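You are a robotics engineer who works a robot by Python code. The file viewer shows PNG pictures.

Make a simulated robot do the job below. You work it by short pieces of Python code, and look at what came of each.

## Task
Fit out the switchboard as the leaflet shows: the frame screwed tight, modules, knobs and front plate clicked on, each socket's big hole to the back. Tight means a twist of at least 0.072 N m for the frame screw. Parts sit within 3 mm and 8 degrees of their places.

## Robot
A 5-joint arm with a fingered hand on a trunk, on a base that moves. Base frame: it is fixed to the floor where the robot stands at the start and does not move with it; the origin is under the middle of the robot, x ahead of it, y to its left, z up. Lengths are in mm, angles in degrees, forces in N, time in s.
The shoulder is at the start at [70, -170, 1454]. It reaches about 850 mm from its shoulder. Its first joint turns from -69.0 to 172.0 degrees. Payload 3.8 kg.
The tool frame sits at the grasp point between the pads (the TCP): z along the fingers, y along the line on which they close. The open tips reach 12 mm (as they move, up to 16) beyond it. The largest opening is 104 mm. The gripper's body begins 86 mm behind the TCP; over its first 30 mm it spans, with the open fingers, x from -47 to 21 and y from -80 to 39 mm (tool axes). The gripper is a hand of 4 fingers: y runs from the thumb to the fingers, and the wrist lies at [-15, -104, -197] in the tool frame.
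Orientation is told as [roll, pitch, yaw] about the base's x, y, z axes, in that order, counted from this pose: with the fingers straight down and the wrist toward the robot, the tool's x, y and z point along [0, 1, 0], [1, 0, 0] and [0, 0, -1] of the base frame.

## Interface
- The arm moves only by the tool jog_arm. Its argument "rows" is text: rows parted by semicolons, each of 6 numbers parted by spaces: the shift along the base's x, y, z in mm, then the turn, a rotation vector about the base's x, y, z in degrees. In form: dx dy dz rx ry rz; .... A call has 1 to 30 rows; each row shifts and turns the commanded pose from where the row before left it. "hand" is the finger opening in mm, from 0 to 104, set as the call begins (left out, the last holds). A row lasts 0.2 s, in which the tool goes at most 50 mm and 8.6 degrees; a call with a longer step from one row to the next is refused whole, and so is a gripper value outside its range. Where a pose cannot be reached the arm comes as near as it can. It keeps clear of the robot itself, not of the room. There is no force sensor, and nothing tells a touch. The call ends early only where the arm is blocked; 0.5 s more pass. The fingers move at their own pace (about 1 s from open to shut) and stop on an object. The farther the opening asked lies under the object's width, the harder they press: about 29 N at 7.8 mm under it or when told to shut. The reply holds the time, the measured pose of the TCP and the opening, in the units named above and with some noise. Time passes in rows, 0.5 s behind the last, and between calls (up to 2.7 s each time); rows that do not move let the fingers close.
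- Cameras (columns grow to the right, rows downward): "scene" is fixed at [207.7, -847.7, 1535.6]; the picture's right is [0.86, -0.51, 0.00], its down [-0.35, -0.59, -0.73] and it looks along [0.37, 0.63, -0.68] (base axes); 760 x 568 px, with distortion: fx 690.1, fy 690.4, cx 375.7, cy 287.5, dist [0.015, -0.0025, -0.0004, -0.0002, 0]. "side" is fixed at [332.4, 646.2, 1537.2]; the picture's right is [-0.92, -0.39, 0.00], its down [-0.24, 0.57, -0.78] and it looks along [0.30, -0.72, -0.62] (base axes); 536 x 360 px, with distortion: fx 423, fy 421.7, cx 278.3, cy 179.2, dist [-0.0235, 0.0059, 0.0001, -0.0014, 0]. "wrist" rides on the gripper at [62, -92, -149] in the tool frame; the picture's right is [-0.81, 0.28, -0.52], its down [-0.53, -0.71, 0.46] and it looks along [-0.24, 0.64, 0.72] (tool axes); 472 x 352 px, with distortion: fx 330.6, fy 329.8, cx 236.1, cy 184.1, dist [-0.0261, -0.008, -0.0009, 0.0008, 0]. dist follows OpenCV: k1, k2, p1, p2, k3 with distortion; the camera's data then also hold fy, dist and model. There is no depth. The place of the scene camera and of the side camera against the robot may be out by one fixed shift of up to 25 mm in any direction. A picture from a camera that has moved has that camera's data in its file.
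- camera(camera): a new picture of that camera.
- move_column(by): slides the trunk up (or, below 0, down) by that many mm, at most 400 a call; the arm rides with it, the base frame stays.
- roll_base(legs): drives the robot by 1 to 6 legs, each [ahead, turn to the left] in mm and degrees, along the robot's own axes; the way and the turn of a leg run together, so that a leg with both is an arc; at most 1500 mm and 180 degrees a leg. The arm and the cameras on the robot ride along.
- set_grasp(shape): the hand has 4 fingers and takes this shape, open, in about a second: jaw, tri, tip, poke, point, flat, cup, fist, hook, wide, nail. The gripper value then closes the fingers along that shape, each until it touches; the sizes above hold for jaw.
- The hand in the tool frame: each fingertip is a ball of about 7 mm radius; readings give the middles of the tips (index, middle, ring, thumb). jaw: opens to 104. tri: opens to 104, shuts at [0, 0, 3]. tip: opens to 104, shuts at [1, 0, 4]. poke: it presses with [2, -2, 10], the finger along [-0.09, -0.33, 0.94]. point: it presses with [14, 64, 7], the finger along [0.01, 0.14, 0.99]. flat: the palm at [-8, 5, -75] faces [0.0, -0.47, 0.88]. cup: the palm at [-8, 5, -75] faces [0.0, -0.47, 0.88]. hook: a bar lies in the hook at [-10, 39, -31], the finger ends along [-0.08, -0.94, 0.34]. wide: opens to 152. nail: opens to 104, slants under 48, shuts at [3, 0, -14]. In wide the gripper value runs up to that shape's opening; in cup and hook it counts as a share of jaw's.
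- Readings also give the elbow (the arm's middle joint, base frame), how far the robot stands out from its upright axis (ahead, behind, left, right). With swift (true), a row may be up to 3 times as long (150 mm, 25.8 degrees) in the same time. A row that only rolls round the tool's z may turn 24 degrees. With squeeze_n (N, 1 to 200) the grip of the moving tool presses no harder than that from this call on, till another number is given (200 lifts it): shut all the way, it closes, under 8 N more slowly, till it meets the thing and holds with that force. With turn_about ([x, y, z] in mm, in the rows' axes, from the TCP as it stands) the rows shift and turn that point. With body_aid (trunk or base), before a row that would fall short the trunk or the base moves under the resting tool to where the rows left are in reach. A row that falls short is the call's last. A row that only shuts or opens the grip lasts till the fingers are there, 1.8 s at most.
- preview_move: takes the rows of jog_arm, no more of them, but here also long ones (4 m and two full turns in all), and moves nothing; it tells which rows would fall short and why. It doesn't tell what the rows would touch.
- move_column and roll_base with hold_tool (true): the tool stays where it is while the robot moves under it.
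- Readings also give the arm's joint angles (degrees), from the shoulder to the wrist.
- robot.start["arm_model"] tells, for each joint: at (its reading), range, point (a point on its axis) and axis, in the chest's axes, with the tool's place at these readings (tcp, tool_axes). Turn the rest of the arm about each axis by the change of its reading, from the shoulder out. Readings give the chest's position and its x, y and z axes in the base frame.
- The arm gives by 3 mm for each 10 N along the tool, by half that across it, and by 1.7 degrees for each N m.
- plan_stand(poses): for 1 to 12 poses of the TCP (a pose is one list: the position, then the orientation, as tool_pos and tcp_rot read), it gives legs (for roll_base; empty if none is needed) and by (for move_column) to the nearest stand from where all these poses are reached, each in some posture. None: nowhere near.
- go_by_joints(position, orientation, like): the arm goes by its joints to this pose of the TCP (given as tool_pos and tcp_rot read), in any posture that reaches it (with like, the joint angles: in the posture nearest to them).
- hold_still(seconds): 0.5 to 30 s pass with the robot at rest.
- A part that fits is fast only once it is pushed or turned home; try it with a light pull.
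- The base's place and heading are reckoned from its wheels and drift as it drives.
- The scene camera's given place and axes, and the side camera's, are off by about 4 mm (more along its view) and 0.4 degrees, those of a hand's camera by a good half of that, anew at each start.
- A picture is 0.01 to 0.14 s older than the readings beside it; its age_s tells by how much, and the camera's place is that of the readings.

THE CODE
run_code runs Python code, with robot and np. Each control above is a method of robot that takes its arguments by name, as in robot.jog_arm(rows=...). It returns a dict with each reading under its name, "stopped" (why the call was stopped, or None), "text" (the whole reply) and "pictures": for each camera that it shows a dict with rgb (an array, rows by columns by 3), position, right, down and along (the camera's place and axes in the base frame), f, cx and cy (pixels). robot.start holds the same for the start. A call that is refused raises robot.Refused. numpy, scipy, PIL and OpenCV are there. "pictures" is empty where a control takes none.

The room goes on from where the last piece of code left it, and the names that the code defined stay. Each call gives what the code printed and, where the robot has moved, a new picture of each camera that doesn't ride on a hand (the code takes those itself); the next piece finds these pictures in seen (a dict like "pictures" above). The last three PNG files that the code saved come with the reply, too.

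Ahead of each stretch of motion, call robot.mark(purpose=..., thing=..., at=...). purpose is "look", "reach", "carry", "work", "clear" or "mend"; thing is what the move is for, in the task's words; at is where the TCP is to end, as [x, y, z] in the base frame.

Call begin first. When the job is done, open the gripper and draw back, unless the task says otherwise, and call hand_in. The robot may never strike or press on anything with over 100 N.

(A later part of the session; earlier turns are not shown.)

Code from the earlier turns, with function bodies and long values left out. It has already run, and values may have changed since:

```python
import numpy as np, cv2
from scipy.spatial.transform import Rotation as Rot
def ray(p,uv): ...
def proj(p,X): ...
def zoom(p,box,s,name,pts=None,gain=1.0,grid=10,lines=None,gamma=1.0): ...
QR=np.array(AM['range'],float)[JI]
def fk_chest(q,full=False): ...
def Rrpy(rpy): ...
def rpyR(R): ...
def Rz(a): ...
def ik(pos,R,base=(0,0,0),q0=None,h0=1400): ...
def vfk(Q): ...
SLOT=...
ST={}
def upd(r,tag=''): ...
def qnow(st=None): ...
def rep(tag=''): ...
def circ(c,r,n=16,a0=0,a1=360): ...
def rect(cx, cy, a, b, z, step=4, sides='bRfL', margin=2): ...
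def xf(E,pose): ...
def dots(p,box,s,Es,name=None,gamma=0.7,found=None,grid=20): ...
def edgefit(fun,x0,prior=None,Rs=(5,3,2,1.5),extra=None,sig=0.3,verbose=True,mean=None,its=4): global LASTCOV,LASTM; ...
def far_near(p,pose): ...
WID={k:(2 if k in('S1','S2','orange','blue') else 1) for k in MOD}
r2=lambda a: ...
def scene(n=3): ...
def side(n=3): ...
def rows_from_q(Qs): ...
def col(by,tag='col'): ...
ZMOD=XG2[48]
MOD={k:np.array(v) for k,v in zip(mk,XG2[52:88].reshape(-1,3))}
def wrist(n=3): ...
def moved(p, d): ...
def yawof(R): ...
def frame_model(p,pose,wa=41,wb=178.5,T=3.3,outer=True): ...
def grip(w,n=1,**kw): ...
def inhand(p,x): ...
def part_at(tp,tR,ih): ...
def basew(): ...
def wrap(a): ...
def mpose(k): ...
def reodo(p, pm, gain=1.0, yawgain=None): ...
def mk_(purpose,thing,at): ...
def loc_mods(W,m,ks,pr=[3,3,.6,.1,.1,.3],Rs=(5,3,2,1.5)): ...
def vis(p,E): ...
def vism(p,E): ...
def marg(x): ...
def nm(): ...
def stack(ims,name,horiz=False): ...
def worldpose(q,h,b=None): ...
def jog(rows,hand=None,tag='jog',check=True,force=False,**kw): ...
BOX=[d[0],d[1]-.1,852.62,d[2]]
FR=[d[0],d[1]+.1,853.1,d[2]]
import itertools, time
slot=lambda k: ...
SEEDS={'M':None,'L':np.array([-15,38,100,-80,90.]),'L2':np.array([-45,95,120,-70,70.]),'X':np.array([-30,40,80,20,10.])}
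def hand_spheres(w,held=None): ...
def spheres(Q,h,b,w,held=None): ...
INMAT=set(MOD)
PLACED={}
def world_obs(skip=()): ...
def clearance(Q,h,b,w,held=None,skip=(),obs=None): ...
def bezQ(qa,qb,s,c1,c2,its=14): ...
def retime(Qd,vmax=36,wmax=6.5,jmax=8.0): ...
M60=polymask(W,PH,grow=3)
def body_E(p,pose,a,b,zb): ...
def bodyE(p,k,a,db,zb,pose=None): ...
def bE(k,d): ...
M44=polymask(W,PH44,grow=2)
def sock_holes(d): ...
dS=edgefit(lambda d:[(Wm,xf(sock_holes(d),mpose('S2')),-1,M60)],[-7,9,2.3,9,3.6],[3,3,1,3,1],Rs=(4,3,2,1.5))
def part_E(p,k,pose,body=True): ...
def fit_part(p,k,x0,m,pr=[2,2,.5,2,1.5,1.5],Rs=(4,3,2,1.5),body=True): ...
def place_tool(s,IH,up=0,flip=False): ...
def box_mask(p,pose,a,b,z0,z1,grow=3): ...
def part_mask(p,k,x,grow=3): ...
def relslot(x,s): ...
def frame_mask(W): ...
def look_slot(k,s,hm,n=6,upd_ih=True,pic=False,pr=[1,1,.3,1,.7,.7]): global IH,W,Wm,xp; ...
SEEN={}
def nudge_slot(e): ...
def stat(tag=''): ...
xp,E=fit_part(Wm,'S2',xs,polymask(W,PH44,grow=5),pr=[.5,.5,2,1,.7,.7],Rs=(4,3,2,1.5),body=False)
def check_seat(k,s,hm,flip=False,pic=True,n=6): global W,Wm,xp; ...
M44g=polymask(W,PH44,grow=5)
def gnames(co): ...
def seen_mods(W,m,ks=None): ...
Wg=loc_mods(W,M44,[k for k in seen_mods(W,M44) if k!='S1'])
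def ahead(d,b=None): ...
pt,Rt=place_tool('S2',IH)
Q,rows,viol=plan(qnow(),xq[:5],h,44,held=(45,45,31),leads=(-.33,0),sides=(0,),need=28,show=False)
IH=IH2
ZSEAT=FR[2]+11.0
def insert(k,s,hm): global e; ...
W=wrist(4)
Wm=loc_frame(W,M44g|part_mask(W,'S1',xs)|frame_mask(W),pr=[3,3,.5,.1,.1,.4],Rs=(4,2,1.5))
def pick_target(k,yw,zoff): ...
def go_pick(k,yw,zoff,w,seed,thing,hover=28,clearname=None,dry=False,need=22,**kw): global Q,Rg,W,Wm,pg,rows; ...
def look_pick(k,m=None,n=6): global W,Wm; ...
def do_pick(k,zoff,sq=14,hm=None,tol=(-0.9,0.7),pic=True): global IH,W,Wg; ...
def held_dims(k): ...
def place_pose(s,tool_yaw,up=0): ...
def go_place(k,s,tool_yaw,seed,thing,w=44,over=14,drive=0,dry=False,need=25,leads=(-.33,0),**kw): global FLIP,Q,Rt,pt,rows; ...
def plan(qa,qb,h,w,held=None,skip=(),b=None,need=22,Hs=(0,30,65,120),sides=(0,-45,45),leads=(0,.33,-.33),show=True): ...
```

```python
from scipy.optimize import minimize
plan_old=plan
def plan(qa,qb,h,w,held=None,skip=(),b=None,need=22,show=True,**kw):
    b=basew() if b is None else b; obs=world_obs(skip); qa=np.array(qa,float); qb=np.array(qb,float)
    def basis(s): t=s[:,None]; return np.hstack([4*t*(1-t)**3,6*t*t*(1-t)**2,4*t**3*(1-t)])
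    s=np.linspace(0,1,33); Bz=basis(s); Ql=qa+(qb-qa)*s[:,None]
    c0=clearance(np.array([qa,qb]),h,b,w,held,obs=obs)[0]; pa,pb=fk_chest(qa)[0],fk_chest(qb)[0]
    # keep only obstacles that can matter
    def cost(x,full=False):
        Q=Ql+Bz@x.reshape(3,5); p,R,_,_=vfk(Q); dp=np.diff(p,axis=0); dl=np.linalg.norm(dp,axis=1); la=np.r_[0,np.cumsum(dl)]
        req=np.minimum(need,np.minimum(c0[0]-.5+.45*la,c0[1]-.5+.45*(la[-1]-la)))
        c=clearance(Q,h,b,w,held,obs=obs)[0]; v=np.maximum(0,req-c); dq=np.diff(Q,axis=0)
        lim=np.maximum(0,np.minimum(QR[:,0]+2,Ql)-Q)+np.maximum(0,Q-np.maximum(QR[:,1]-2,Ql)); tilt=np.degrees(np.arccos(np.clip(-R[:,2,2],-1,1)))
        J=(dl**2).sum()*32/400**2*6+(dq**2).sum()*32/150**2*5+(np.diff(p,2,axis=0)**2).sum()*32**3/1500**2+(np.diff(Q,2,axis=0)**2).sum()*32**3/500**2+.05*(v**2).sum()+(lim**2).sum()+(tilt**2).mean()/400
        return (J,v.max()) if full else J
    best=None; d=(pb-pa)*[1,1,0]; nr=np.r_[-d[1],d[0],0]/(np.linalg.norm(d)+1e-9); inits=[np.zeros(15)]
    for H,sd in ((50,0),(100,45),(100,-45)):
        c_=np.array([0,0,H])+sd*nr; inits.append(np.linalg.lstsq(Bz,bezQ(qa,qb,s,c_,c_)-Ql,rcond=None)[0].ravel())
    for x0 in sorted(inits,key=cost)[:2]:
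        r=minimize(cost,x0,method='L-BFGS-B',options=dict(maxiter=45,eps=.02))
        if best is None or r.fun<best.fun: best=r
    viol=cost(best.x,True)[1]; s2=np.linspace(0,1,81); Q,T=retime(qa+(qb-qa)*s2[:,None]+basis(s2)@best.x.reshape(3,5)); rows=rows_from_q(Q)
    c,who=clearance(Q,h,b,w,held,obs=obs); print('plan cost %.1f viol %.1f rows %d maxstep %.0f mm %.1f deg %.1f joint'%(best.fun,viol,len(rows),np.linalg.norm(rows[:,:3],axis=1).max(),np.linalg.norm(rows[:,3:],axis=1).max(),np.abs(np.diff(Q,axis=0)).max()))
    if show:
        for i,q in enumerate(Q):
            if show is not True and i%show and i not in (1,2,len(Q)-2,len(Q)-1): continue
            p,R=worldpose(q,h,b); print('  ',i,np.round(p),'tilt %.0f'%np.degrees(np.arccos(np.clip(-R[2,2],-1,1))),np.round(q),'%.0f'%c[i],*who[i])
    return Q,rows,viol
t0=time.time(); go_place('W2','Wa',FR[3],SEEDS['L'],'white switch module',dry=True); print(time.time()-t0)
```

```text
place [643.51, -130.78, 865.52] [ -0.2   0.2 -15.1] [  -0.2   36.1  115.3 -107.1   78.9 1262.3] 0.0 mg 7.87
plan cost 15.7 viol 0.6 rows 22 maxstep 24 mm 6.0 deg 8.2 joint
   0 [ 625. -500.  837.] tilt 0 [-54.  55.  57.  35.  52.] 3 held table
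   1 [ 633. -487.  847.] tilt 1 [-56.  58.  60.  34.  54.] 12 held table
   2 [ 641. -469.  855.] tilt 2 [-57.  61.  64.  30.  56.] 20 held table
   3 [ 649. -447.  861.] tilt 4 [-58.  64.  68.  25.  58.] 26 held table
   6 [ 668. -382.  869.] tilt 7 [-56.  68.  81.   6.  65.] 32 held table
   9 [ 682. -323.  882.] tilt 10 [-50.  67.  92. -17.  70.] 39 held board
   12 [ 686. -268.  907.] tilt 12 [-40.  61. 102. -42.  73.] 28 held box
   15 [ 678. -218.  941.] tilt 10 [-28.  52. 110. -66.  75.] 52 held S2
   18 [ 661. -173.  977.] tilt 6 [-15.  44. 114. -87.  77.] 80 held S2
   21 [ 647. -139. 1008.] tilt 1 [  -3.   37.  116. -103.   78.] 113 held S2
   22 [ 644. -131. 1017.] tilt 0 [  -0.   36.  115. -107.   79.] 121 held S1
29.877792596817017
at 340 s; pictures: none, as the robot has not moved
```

```python
plan_raw=plan; PCACHE={}
def plan(qa,qb,h,w,held=None,skip=(),b=None,need=22,show=True,**kw):
    key=(tuple(np.round(qa,3)),tuple(np.round(qb,2)),round(h,1),w,need,tuple(skip),held is None)
    if key not in PCACHE: PCACHE[key]=plan_raw(qa,qb,h,w,held,skip,b,need,show)
    return PCACHE[key]
# seated modules also serve as landmarks
def loc_board(W,m,pr=[3,3,.5,.1,.1,.4],Rs=(4,2,1.5)):
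    E,pl=frame_model(W,FR,outer=False); k=((E[:,2]==0)|(np.abs(E[:,4])>.5))&~((np.abs(E[:,1])>98)&(np.abs(E[:,0])<45)); E=xf(E,FR); k&=vism(W,E); E=E[k]; pl=pl[k]*(E[:,2]>FR[2]-1)
    Eb=vis(W,xf(rect(0,0,160,240,0,3),BOX)); Er=vis(W,xf(circ((63.3,104,0),9,24),FR)); fm=m|frame_mask(W)
    L=[(E,pl,fm),(Eb,1,fm),(Er,1,fm)]
    for s2,x2 in SEEN.items():
        k2=PLACED[s2]; far,near=far_near(W,x2); e=vis(W,xf(rect(0,0,45,22.5*WID[k2]-.64,0,3,far+near),x2))
        if k2[0]=='S': e=np.vstack([e,vis(W,xf(sock_holes(dS),x2))])
        if k2!='black': L.append((e,0,m))
    L=[l for l in L if len(l[0])]
    d=edgefit(lambda d:[(moved(W,d),e,q,mm) for e,q,mm in L],np.zeros(6),pr,Rs=Rs); Wm=moved(W,d); Wm['E']=[l[0] for l in L]; print(r2(d),'tcp',Wm['tp'],rpyR(Wm['tR'])); return Wm
def look_slot(k,s,hm,n=6,upd_ih=True,pic=False,pr=[1,1,.4,1,.7,.7],body=None,Rs=(4,2,1.5)):
    global W,Wm,IH,xp
    W=wrist(n); x0=part_at(W['tp'],W['tR'],IH); Wm=loc_board(W,hm|part_mask(W,k,x0),Rs=Rs); x0=part_at(Wm['tp'],Wm['tR'],IH)
    xp,E=fit_part(Wm,k,x0,hm|front_mask(Wm,s,x0),pr=pr,Rs=(3,2,1.5),body=x0[2]>FR[2]+29.3 if body is None else body)
    if upd_ih: IH=inhand(Wm,xp)
    e=relslot(xp,s)
    if pic: dots(Wm,(100,130,300,340),5,[np.vstack(Wm['E']),E],nm(),gamma=.6)
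    return e
def front_mask(p,s,x):
    # seated modules that stand between the camera and the held one
    m=np.zeros_like(M44); c=Rz(FR[3]).T@(np.array(p['position'])-slot(s))
    if x[2]-29.3>ZSEAT: return m
    for s2,k2 in PLACED.items():
        d=np.array(SLOT[s2])-SLOT[s]
        if d[0]==0 and d[1]*c[1]>0 and s2!=s: m|=box_mask(p,np.r_[slot(s2)[:2],ZSEAT,FR[3]],45,22.5*WID[k2],-10.5,1,1)
    return m
def check_seat(k,s,hm,flip=False,pic=True,n=6):
    global W,Wm,xp
    W=wrist(n); xs=np.r_[slot(s)[:2],ZSEAT,FR[3]+180*flip]; Wm=loc_board(W,hm|part_mask(W,k,xs))
    xp,E=fit_part(Wm,k,xs,hm|front_mask(Wm,s,xs),pr=[.35,.35,2,1,.7,.7],Rs=(5,3,2,1.5),body=False); relslot(xp,s)
    if pic: dots(Wm,(100,130,300,340),5,[np.vstack(Wm['E']),E],nm(),gamma=.6)
    return xp[2]-FR[2]
def seen_pose(s,da,db,dyaw): return np.r_[(slot(s)+Rz(FR[3])@[da,db,0])[:2],ZSEAT,FR[3]+dyaw]
SEEN={'S1':seen_pose('S1',0.04,0.1,-0.35),'S2':seen_pose('S2',0.08,0.35,0.3)}
go_place('W2','Wa',FR[3],SEEDS['L'],'white switch module')
e=look_slot('W2','Wa',M44,n=8,pr=[1,1,.6,1,1,1],Rs=(6,4,2,1.5)); print(r2(IH[0]))
dots(Wm,(0,40,330,352),4,[np.vstack(Wm['E']),xf(part_E(Wm,'W2',xp),xp)],nm(),gamma=.55)
```

```text
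place [643.51, -130.78, 865.52] [ -0.2   0.2 -15.1] [  -0.2   36.1  115.3 -107.1   78.9 1262.3] 0.0 mg 7.87
plan cost 15.7 viol 0.6 rows 22 maxstep 24 mm 6.0 deg 8.2 joint
   0 [ 625. -500.  837.] tilt 0 [-54.  55.  57.  35.  52.] 3 held table
   1 [ 633. -487.  847.] tilt 1 [-56.  58.  60.  34.  54.] 12 held table
   2 [ 641. -469.  855.] tilt 2 [-57.  61.  64.  30.  56.] 20 held table
   3 [ 649. -447.  861.] tilt 4 [-58.  64.  68.  25.  58.] 26 held table
   6 [ 668. -382.  869.] tilt 7 [-56.  68.  81.   6.  65.] 32 held table
   9 [ 682. -323.  882.] tilt 10 [-50.  67.  92. -17.  70.] 39 held board
   12 [ 686. -268.  907.] tilt 12 [-40.  61. 102. -42.  73.] 28 held box
   15 [ 678. -218.  941.] tilt 10 [-28.  52. 110. -66.  75.] 52 held S2
   18 [ 661. -173.  977.] tilt 6 [-15.  44. 114. -87.  77.] 80 held S2
   21 [ 647. -139. 1008.] tilt 1 [  -3.   37.  116. -103.   78.] 113 held S2
   22 [ 644. -131. 1017.] tilt 0 [  -0.   36.  115. -107.   79.] 121 held S1
tcp [ 644.3 -130.2 1017.3] down -119.45267778499408
 t 347.1 tcp [642.5, -126.1, 898.8] [-0.1, 0.2, -14.8] gap 38.9 q [  -0.3   36.   114.9 -106.5   79.1] h 1297.9 base [  84.2 -287.3   61.6] model err [ 2.4 -0.9 -0.2] [-0.11, 0.01, -0.08] 
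fit [(46, 38), (86, 83), (24, 9), (7, 6), (77, 75)]
[-0.74, -0.33, 0.26, -0.18, 0.25, -0.0] tcp [ 644.  -130.7  898.4] [ -0.3   0.4 -15.2]
fit [(56, 41)]
part [644.29, -130.26, 896.95, -14.45, -0.0, 0.01] d [-0.31, 0.19, -0.0, 0.36, 0.08, -0.23] sd [0.15, 0.19, 0.39, 0.18, 0.4, 0.31]
bottom in slot axes [0.14, 0.33, 14.55] top [0.14, 0.33, 43.85] yaw 0.33 lean toward a,b [0.01, 0.0]
[0.48, 0.13, 1.42]
at 347 s; pictures: scene, side, v116.png
```

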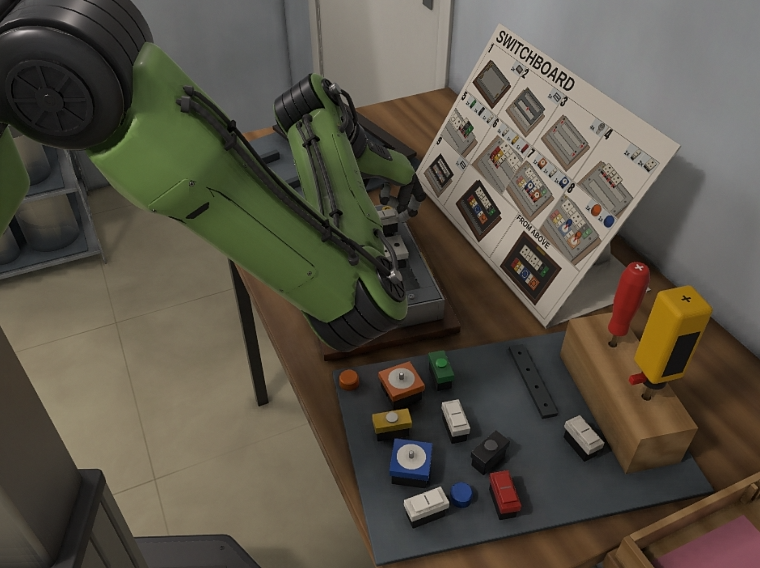

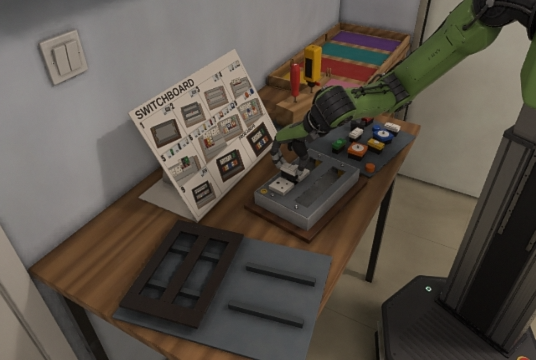

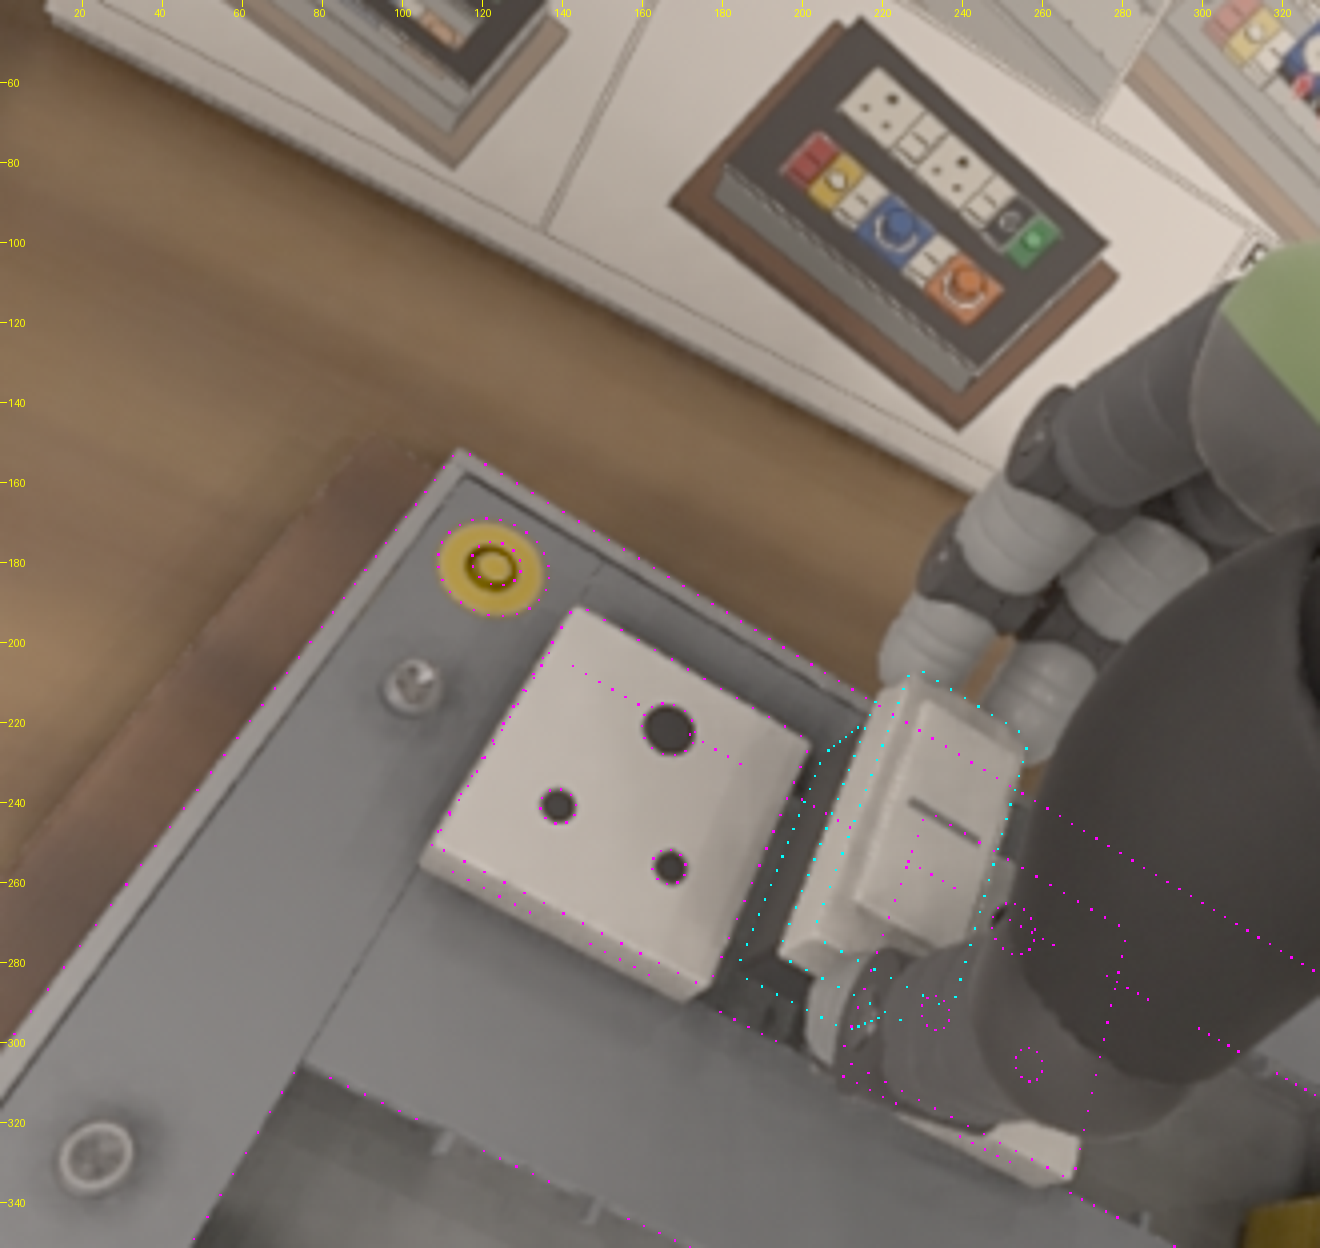

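```python
reodo(W,Wm,0.5,0.2)
z1=Wm['tp'][2]; dd=e[2]+3.5; col(-dd); stat('in')
e=look_slot('W2','Wa',M44,n=6,upd_ih=False,pr=[1,1,.8,1.5,1.5,1.5],pic=True); print('compression',dd-(z1-Wm['tp'][2]))
```

```text
in t 348.0 z 879.8 rot [-0.1, 0.1, -14.8] gap 38.9 tips [9.4, 25.9, 4.2] [-8.9, 25.7, 3.9] [0.2, -28.6, 3.0] trunk 210.0
fit [(45, 38), (81, 71), (24, 9), (4, 3), (74, 68)]
[0.32, 0.66, 0.79, -0.22, 0.16, 0.03] tcp [ 643.8 -130.8  880.1] [ -0.3   0.3 -15.2]
fit [(48, 45)]
part [643.97, -130.21, 878.94, -14.53, -1.03, 0.08] d [-0.09, 0.15, 0.24, -0.06, -0.96, 0.19] sd [0.19, 0.19, 0.41, 0.31, 0.34, 0.79]
bottom in slot axes [-0.22, -0.23, -3.45] top [-0.18, 0.3, 25.84] yaw 0.25 lean toward a,b [0.08, 1.03]
compression -0.19988342329600073
at 348 s; pictures: scene, side, v117.png
```

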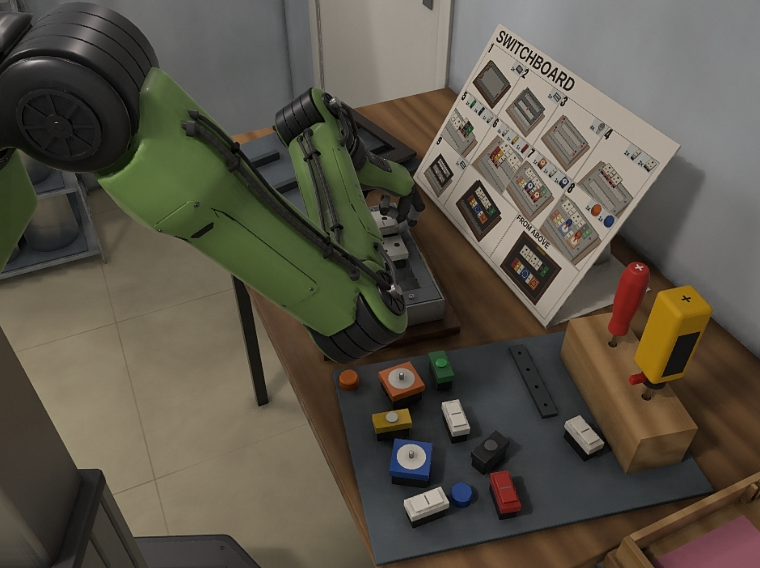

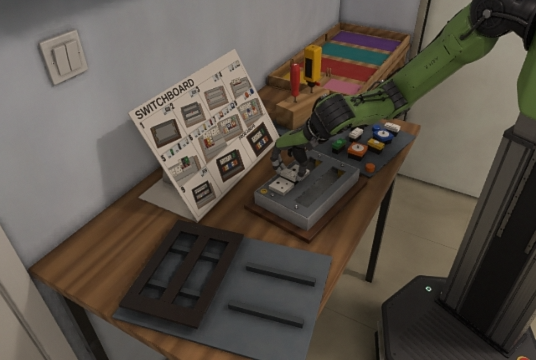

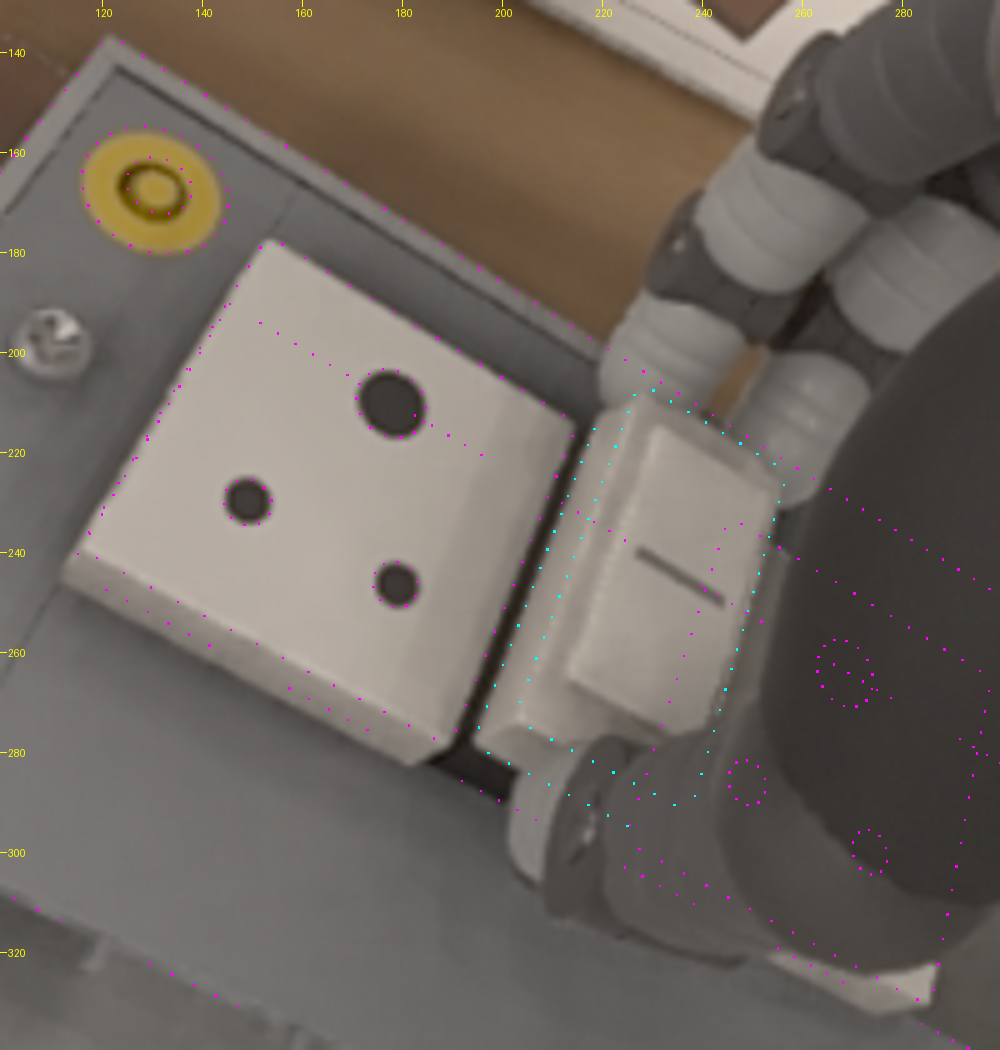

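```python
robot.mark(**mk_('work','white switch module',Wm['tp']-[0,0,15]))
z1=Wm['tp'][2]; dd=z1-865.4+4.0; col(-dd); stat('press'); top=check_seat('W2','Wa',M44g); print('top',top,'compression',dd-(z1-Wm['tp'][2]))
```

```text
press t 349.1 z 866.4 rot [0.2, -0.1, -14.8] gap 40.2 tips [7.5, 27.1, 4.0] [-8.8, 26.4, 2.5] [0.6, -27.0, 3.0] trunk 229.0
fit [(48, 40), (63, 63), (23, 8), (4, 2), (71, 60)]
[0.19, 0.16, -0.09, -0.18, 0.16, 0.1] tcp [ 643.4 -129.9  865.7] [ -0.    0.1 -15. ]
fit [(0, 0)]
part [644.07, -130.54, 864.1, -14.78, 0.0, -0.0] d [0.0, -0.0, 0.0, -0.0, 0.0, -0.0] sd [0.35, 0.35, 2.0, 1.0, 0.7, 0.7]
bottom in slot axes [0.0, 0.0, -18.3] top [0.0, 0.0, 11.0] yaw -0.0 lean toward a,b [-0.0, -0.0]
top 11.000005458381793 compression 4.321038936321884
at 349 s; pictures: scene, side, v118.png
```

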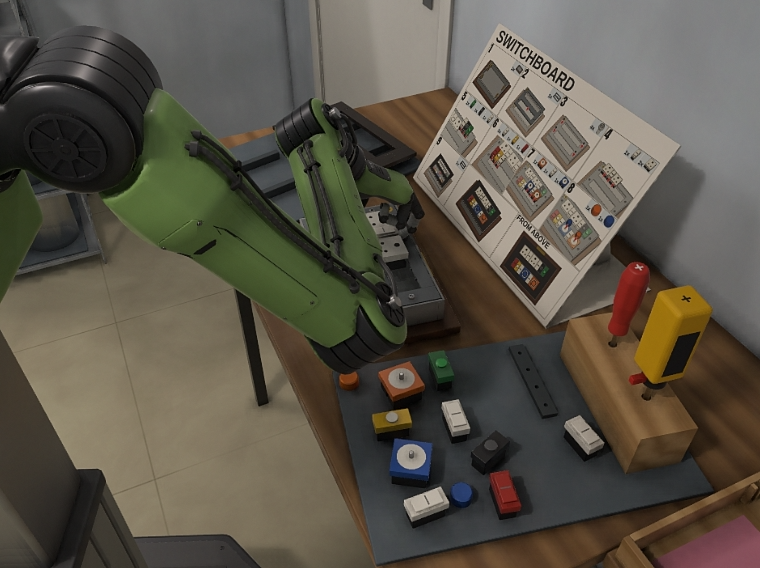

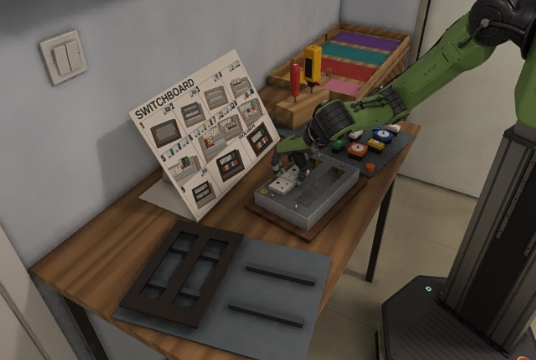

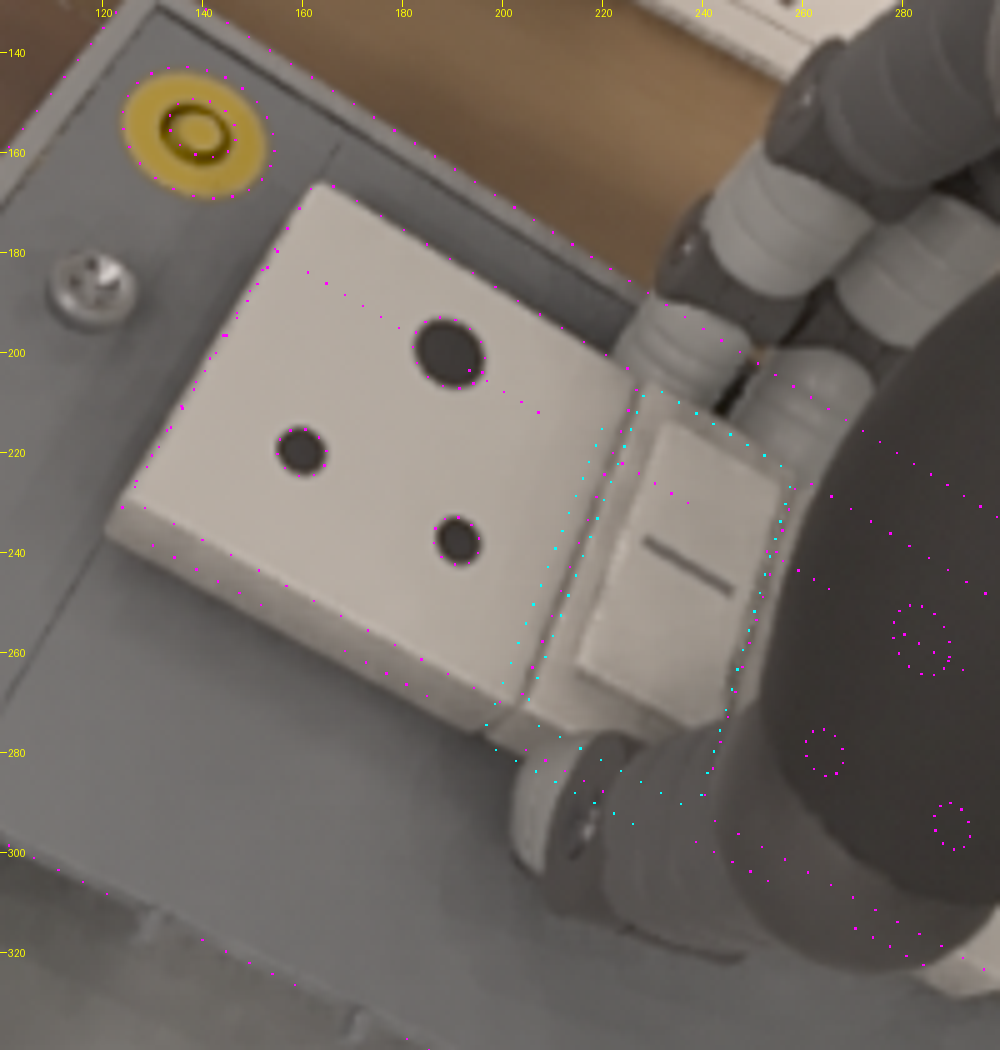

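```python
def blob(p,uv,r=11,dark=True):
    g=np.asarray(p['rgb'],float).mean(2); u0,v0=int(round(uv[0])),int(round(uv[1])); sub=g[v0-r:v0+r+1,u0-r:u0+r+1]
    bg=cv2.morphologyEx(sub.astype(np.float32),cv2.MORPH_CLOSE if dark else cv2.MORPH_OPEN,np.ones((7,7),np.uint8)); d=np.abs(bg-sub); yy,xx=np.mgrid[-r:r+1,-r:r+1]
    near=np.hypot(xx,yy)<6; pk=d[near].max(); n,lab=cv2.connectedComponents((d>.4*pk).astype(np.uint8)); l=lab[near][d[near].argmax()]; w=d*(lab==l)
    return np.array([u0+(w*xx).sum()/w.sum(),v0+(w*yy).sum()/w.sum()]),int((lab==l).sum())
def on_axis(p,uv,xy):
    d=ray(p,np.array(uv,float))[0]; o=np.array(p['position']); t=(np.array(xy[:2])-o[:2])@d[:2]/(d[:2]@d[:2]); X=o+t*d; return X[2],np.linalg.norm(X[:2]-xy[:2])
xg_=part_at(Wg['tp'],Wg['tR'],inhand(Wg,np.array([623.82,-500.12,835.86,64.31,0,0])))
uv,n=blob(Wg,proj(Wg,xg_[:3]+[0,0,3])[0],r=13); z,miss=on_axis(Wg,uv,xg_); ZLINE=z-835.86; print(uv,n,ZLINE,miss)
def line_top(s,dark=True):
    uv,n=blob(Wm,proj(Wm,np.r_[slot(s)[:2],ZSEAT+ZLINE+1])[0],r=13,dark=dark); z,miss=on_axis(Wm,uv,slot(s)); print('line',r2(uv),n,'top %.2f miss %.2f'%(z-ZLINE-FR[2],miss)); return z-ZLINE-FR[2]
line_top('Wa')
```

```text
[235.6 243.9] 58 3.431883045950485 0.06945912141364458
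line [237.04, 242.7] 58 top 12.00 miss 0.76
at 349 s; pictures: none, as the robot has not moved
```

```python
def look_board(k,s,hm,n=5):
    global W,Wm
    W=wrist(n); Wm=loc_board(W,hm|part_mask(W,k,np.r_[slot(s)[:2],ZSEAT,FR[3]])); print('tcp over frame',r2(Wm['tp'][2]-FR[2]))
grip(0,1,squeeze_n=2); look_board('W2','Wa',M44g); line_top('Wa'); im1=zoom(W,(170,170,290,310),6,None,gamma=.6)
col(4.5+5.0); stat('pull'); look_board('W2','Wa',M44g); line_top('Wa'); im2=zoom(W,(170,170,290,310),6,None,gamma=.6)
stack([im1,im2],nm(),True)
```

```text
grip 0 gap 38.8 tips [[8.1, 25.3, 3.5], [-7.6, 26.2, 2.4], [-25.1, -3.8, -66.3], [-0.1, -25.1, 2.1]] t 349.7
fit [(45, 20), (63, 63), (24, 10), (2, 2), (71, 44)]
[0.46, 0.04, 0.84, 0.08, -0.02, -0.0] tcp [ 642.5 -130.3  865.8] [  0.3  -0.  -15.2]
tcp over frame 12.66
line [236.87, 243.14] 58 top 11.25 miss 0.37
pull t 350.5 z 870.5 rot [-0.2, 0.0, -14.7] gap 38.4 tips [8.1, 25.3, 3.5] [-9.2, 25.9, 4.0] [0.1, -26.3, 2.9] trunk 220.0
fit [(47, 38), (64, 64), (21, 8), (4, 1), (70, 11)]
[0.21, 0.39, -0.76, -0.12, 0.19, -0.05] tcp [ 644.  -130.6  869.8] [ -0.4   0.2 -15.2]
tcp over frame 16.66
line [232.05, 246.89] 52 top 11.26 miss 0.23
at 351 s; pictures: scene, side, v119.png
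```

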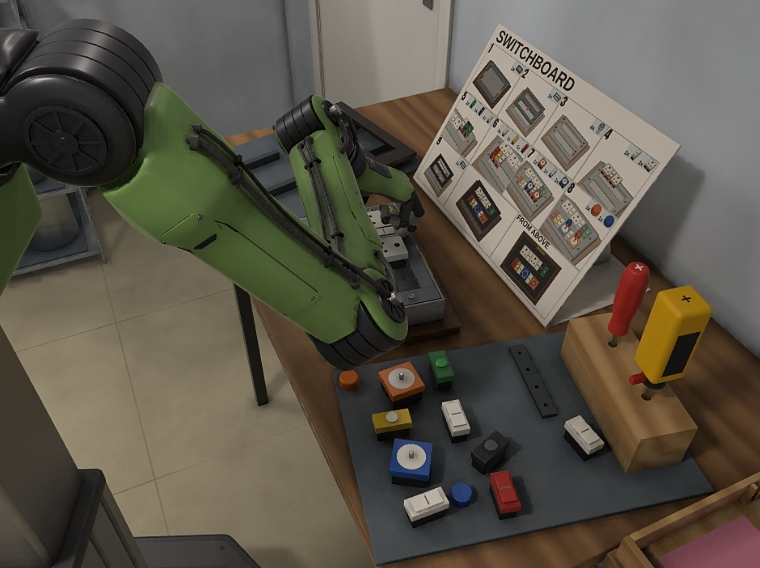

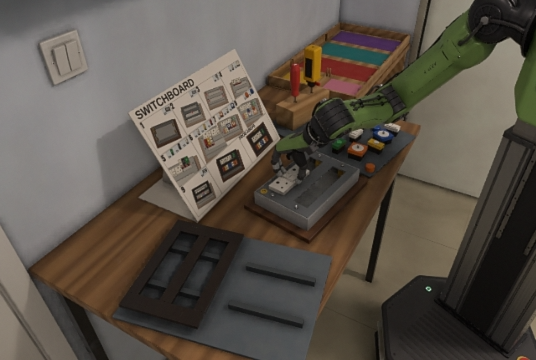

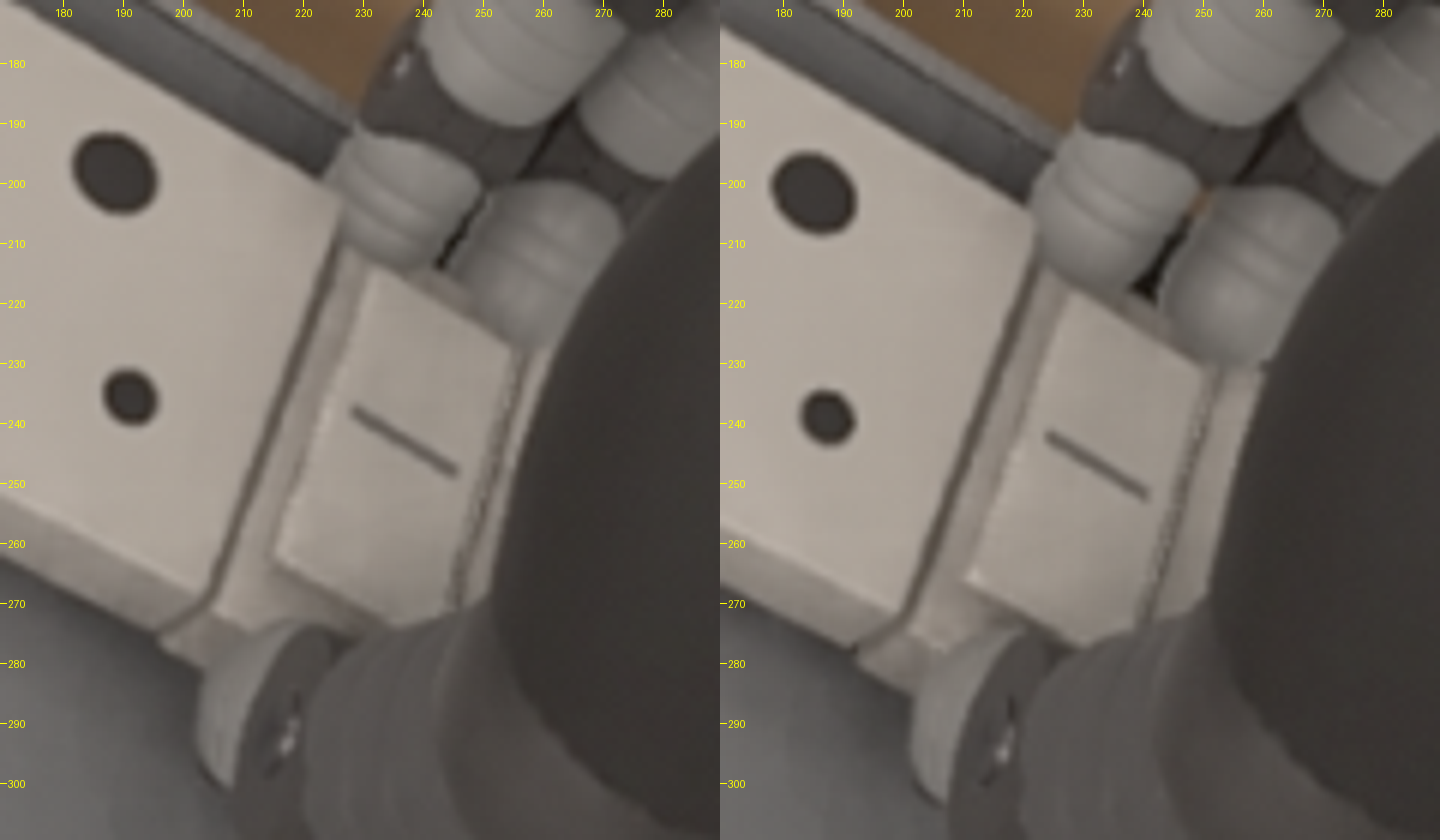

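```python
W=wrist(10); m=M44g|part_mask(W,'W2',np.r_[slot('Wa')[:2],ZSEAT,FR[3]])
SE=SEEN; SEEN={}; Wm=loc_board(W,m,pr=[3,3,1,.2,.2,.4]); SEEN=SE
x2,E2=fit_part(Wm,'S1',SEEN['S2'],m,pr=[1,1,1.5,1,1,1],Rs=(3,2,1.5),body=False); relslot(x2,'S2')
dots(Wm,(60,110,300,352),5,[np.vstack(Wm['E']),xf(part_E(Wm,'S1',SEEN['S2'],False),SEEN['S2'])],nm(),gamma=.6)
S=scene(8); Dn=side(8)
```

```text
fit [(47, 40), (64, 64), (23, 7)]
[0.24, 0.35, -0.63, -0.05, 0.39, -0.06] tcp [ 644.  -130.6  869.9] [ -0.4   0.4 -15.2]
fit [(111, 107)]
part [653.41, -97.17, 865.05, -14.3, -2.02, 1.28] d [0.57, 0.42, 0.95, 0.18, -2.02, 1.28] sd [0.14, 0.07, 0.29, 0.11, 0.22, 0.22]
bottom in slot axes [-0.13, -0.14, -17.32] top [0.52, 0.9, 11.95] yaw 0.48 lean toward a,b [1.26, 2.03]
at 351 s; pictures: v120.png
```

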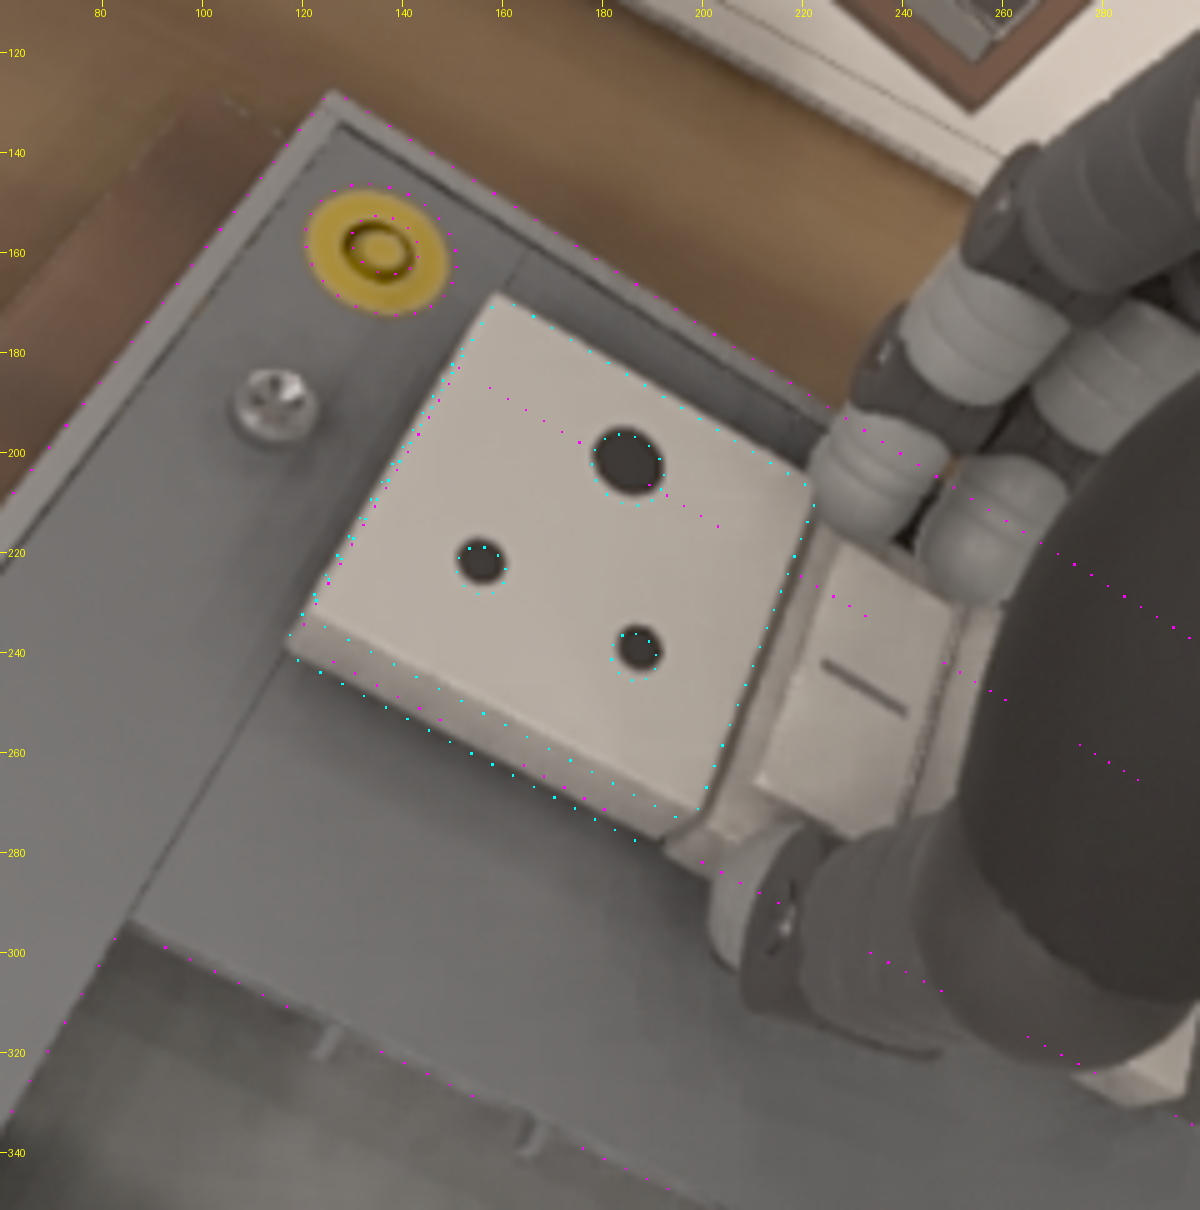

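```python
robot.mark(**mk_('clear','white switch module',Wm['tp']))
grip(54,1,squeeze_n=14)
def chk(s,k,m,x0=None):
    x0=SEEN.get(s,np.r_[slot(s)[:2],ZSEAT,FR[3]]) if x0 is None else x0
    x2,E2=fit_part(Wm,k,x0,m,pr=[1,1,1.5,1,1,1],Rs=(3,2,1.5),body=False); relslot(x2,s); return x2
W=wrist(10); m=M44g|M60
SE=SEEN; SEEN={}; Wm=loc_board(W,m|part_mask(W,'W2',np.r_[slot('Wa')[:2],ZSEAT,FR[3]]),pr=[3,3,1,.2,.2,.4]); SEEN=SE
x2=chk('S2','S1',m); line_top('Wa')
dots(Wm,(60,110,300,352),5,[np.vstack(Wm['E']),xf(part_E(Wm,'S1',SEEN['S2'],False),SEEN['S2'])],nm(),gamma=.6)
```

```text
grip 54 gap 52.4 tips [[7.8, 34.0, 4.1], [-9.0, 34.5, 4.4], [-25.0, -7.1, -56.7], [-0.2, -34.9, 2.8]] t 351.8
fit [(47, 39), (64, 64), (24, 7)]
[0.2, 0.25, -0.45, -0.1, 0.38, -0.09] tcp [ 643.8 -130.8  870.5] [ -0.4   0.4 -15.2]
fit [(135, 129)]
part [653.57, -97.26, 864.78, -14.2, -1.73, 1.13] d [0.73, 0.33, 0.68, 0.28, -1.73, 1.13] sd [0.08, 0.05, 0.16, 0.1, 0.21, 0.17]
bottom in slot axes [0.13, -0.03, -17.6] top [0.7, 0.86, 11.68] yaw 0.58 lean toward a,b [1.11, 1.74]
line [231.42, 246.86] 53 top 11.68 miss 0.10
at 352 s; pictures: scene, side, v121.png
```

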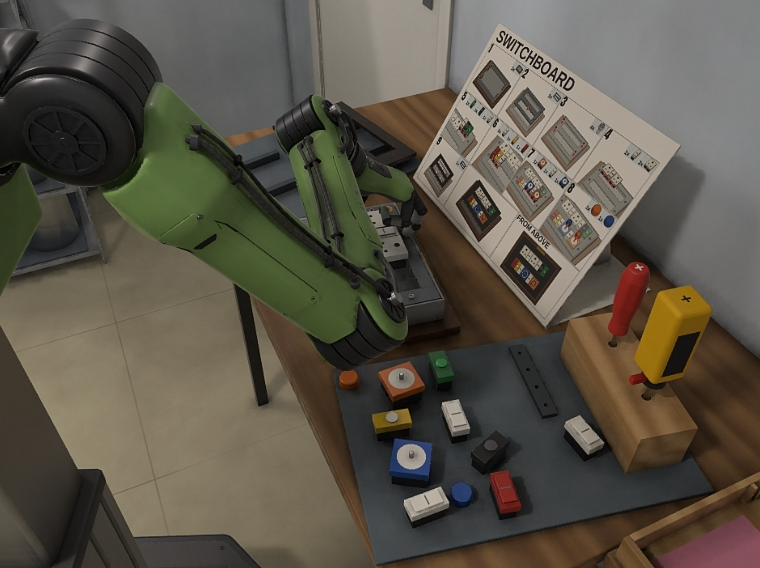

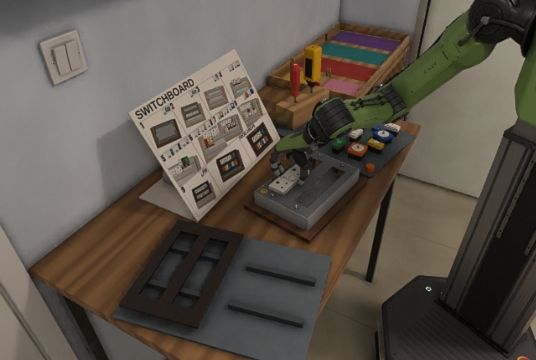

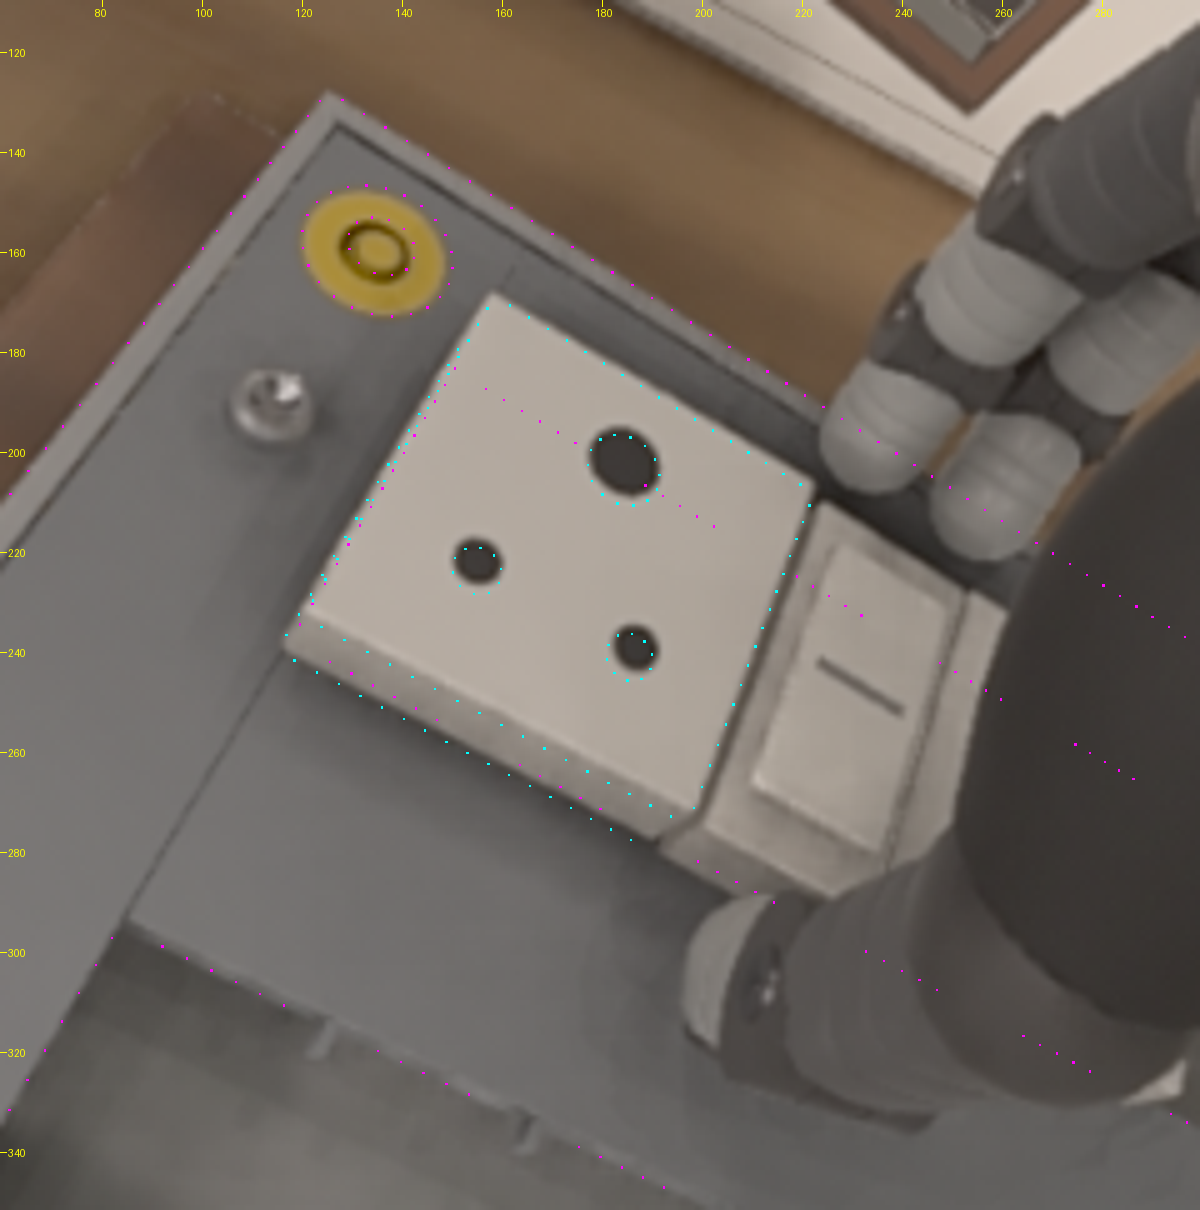

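```python
x3,E3=fit_part(Wm,'S1',SEEN['S2'],m,pr=[1,1,.02,1,.02,.02],Rs=(3,2,1.5),body=False); relslot(x3,'S2')
def shift_path(dw,n,TIP=(0,0,0),wrot=60.,q0=None,dyaw=0):
    q=qnow() if q0 is None else np.array(q0,float); b=basew(); Rb=Rz(b[2]); p0,R0=fk_chest(q); t0=p0+R0@np.array(TIP,float); Q=[q.copy()]
    for i in range(1,n+1):
        tt=t0+Rb.T@np.array(dw,float)*i/n; Rt=Rz(dyaw*i/n)@R0
        for it in range(30):
            p,R,pts,axs=fk_chest(q,True); t=p+R@np.array(TIP,float)
            Jv=np.array([np.cross(axs[k],t-pts[k]) for k in range(5)]).T*np.pi/180; Jw=np.array(axs).T
            er=np.degrees(Rot.from_matrix(Rt@R.T).as_rotvec())
            dq=np.linalg.lstsq(np.vstack([20*Jv,Jw,.02*np.eye(5)]),np.r_[20*(tt-t),er,np.zeros(5)],rcond=None)[0]; q=np.clip(q+dq*min(1,4/np.abs(dq).max()),QR[:,0],QR[:,1])
        Q.append(q.copy())
    print('end q',np.round(q,1),'turn',r2(Rb@np.degrees(Rot.from_matrix(fk_chest(q)[1]@R0.T).as_rotvec())),'miss',r2(np.linalg.norm(tt-t))); return np.array(Q)
d=np.r_[slot('S2')[:2]-Wm['tp'][:2],0]; print(d)
for f in (1,.8,.65): Q=shift_path(d*f,3)
for d_ in (0,30,50): print(d_,ik(np.r_[slot('S2')[:2],866],Rrpy([0,0,FR[3]]),ahead(d_),qnow(),1250))
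```

```text
fit [(135, 107)]
part [653.79, -97.72, 864.1, -13.63, -0.0, 0.0] d [0.95, -0.12, 0.0, 0.85, -0.0, 0.0] sd [0.03, 0.03, 0.02, 0.1, 0.02, 0.02]
bottom in slot axes [1.03, 0.47, -18.3] top [1.03, 0.47, 11.0] yaw 1.15 lean toward a,b [0.0, 0.0]
[ 8.8 32.9  0. ]
end q [   6.    33.   110.2 -106.3   75.3] turn [1.85, 2.25, 0.79] miss 0.0
end q [   4.8   33.6  111.3 -106.6   76. ] turn [1.48, 1.81, 0.62] miss 0.0
end q [   3.9   34.1  112.2 -106.8   76.5] turn [1.19, 1.48, 0.5] miss 0.0
0 (array([  13.6,   35.7,  118.2, -115. ,   70.7, 1178. ]), np.float64(37.46645410167181))
30 (array([   2. ,   36. ,  118.2, -111.4,   77.5, 1240.1]), np.float64(0.004186649762477492))
50 (array([  -3.7,   36.5,  118.9, -107.5,   80.9, 1265.2]), np.float64(0.0020315901056581543))
at 352 s; pictures: none, as the robot has not moved
```

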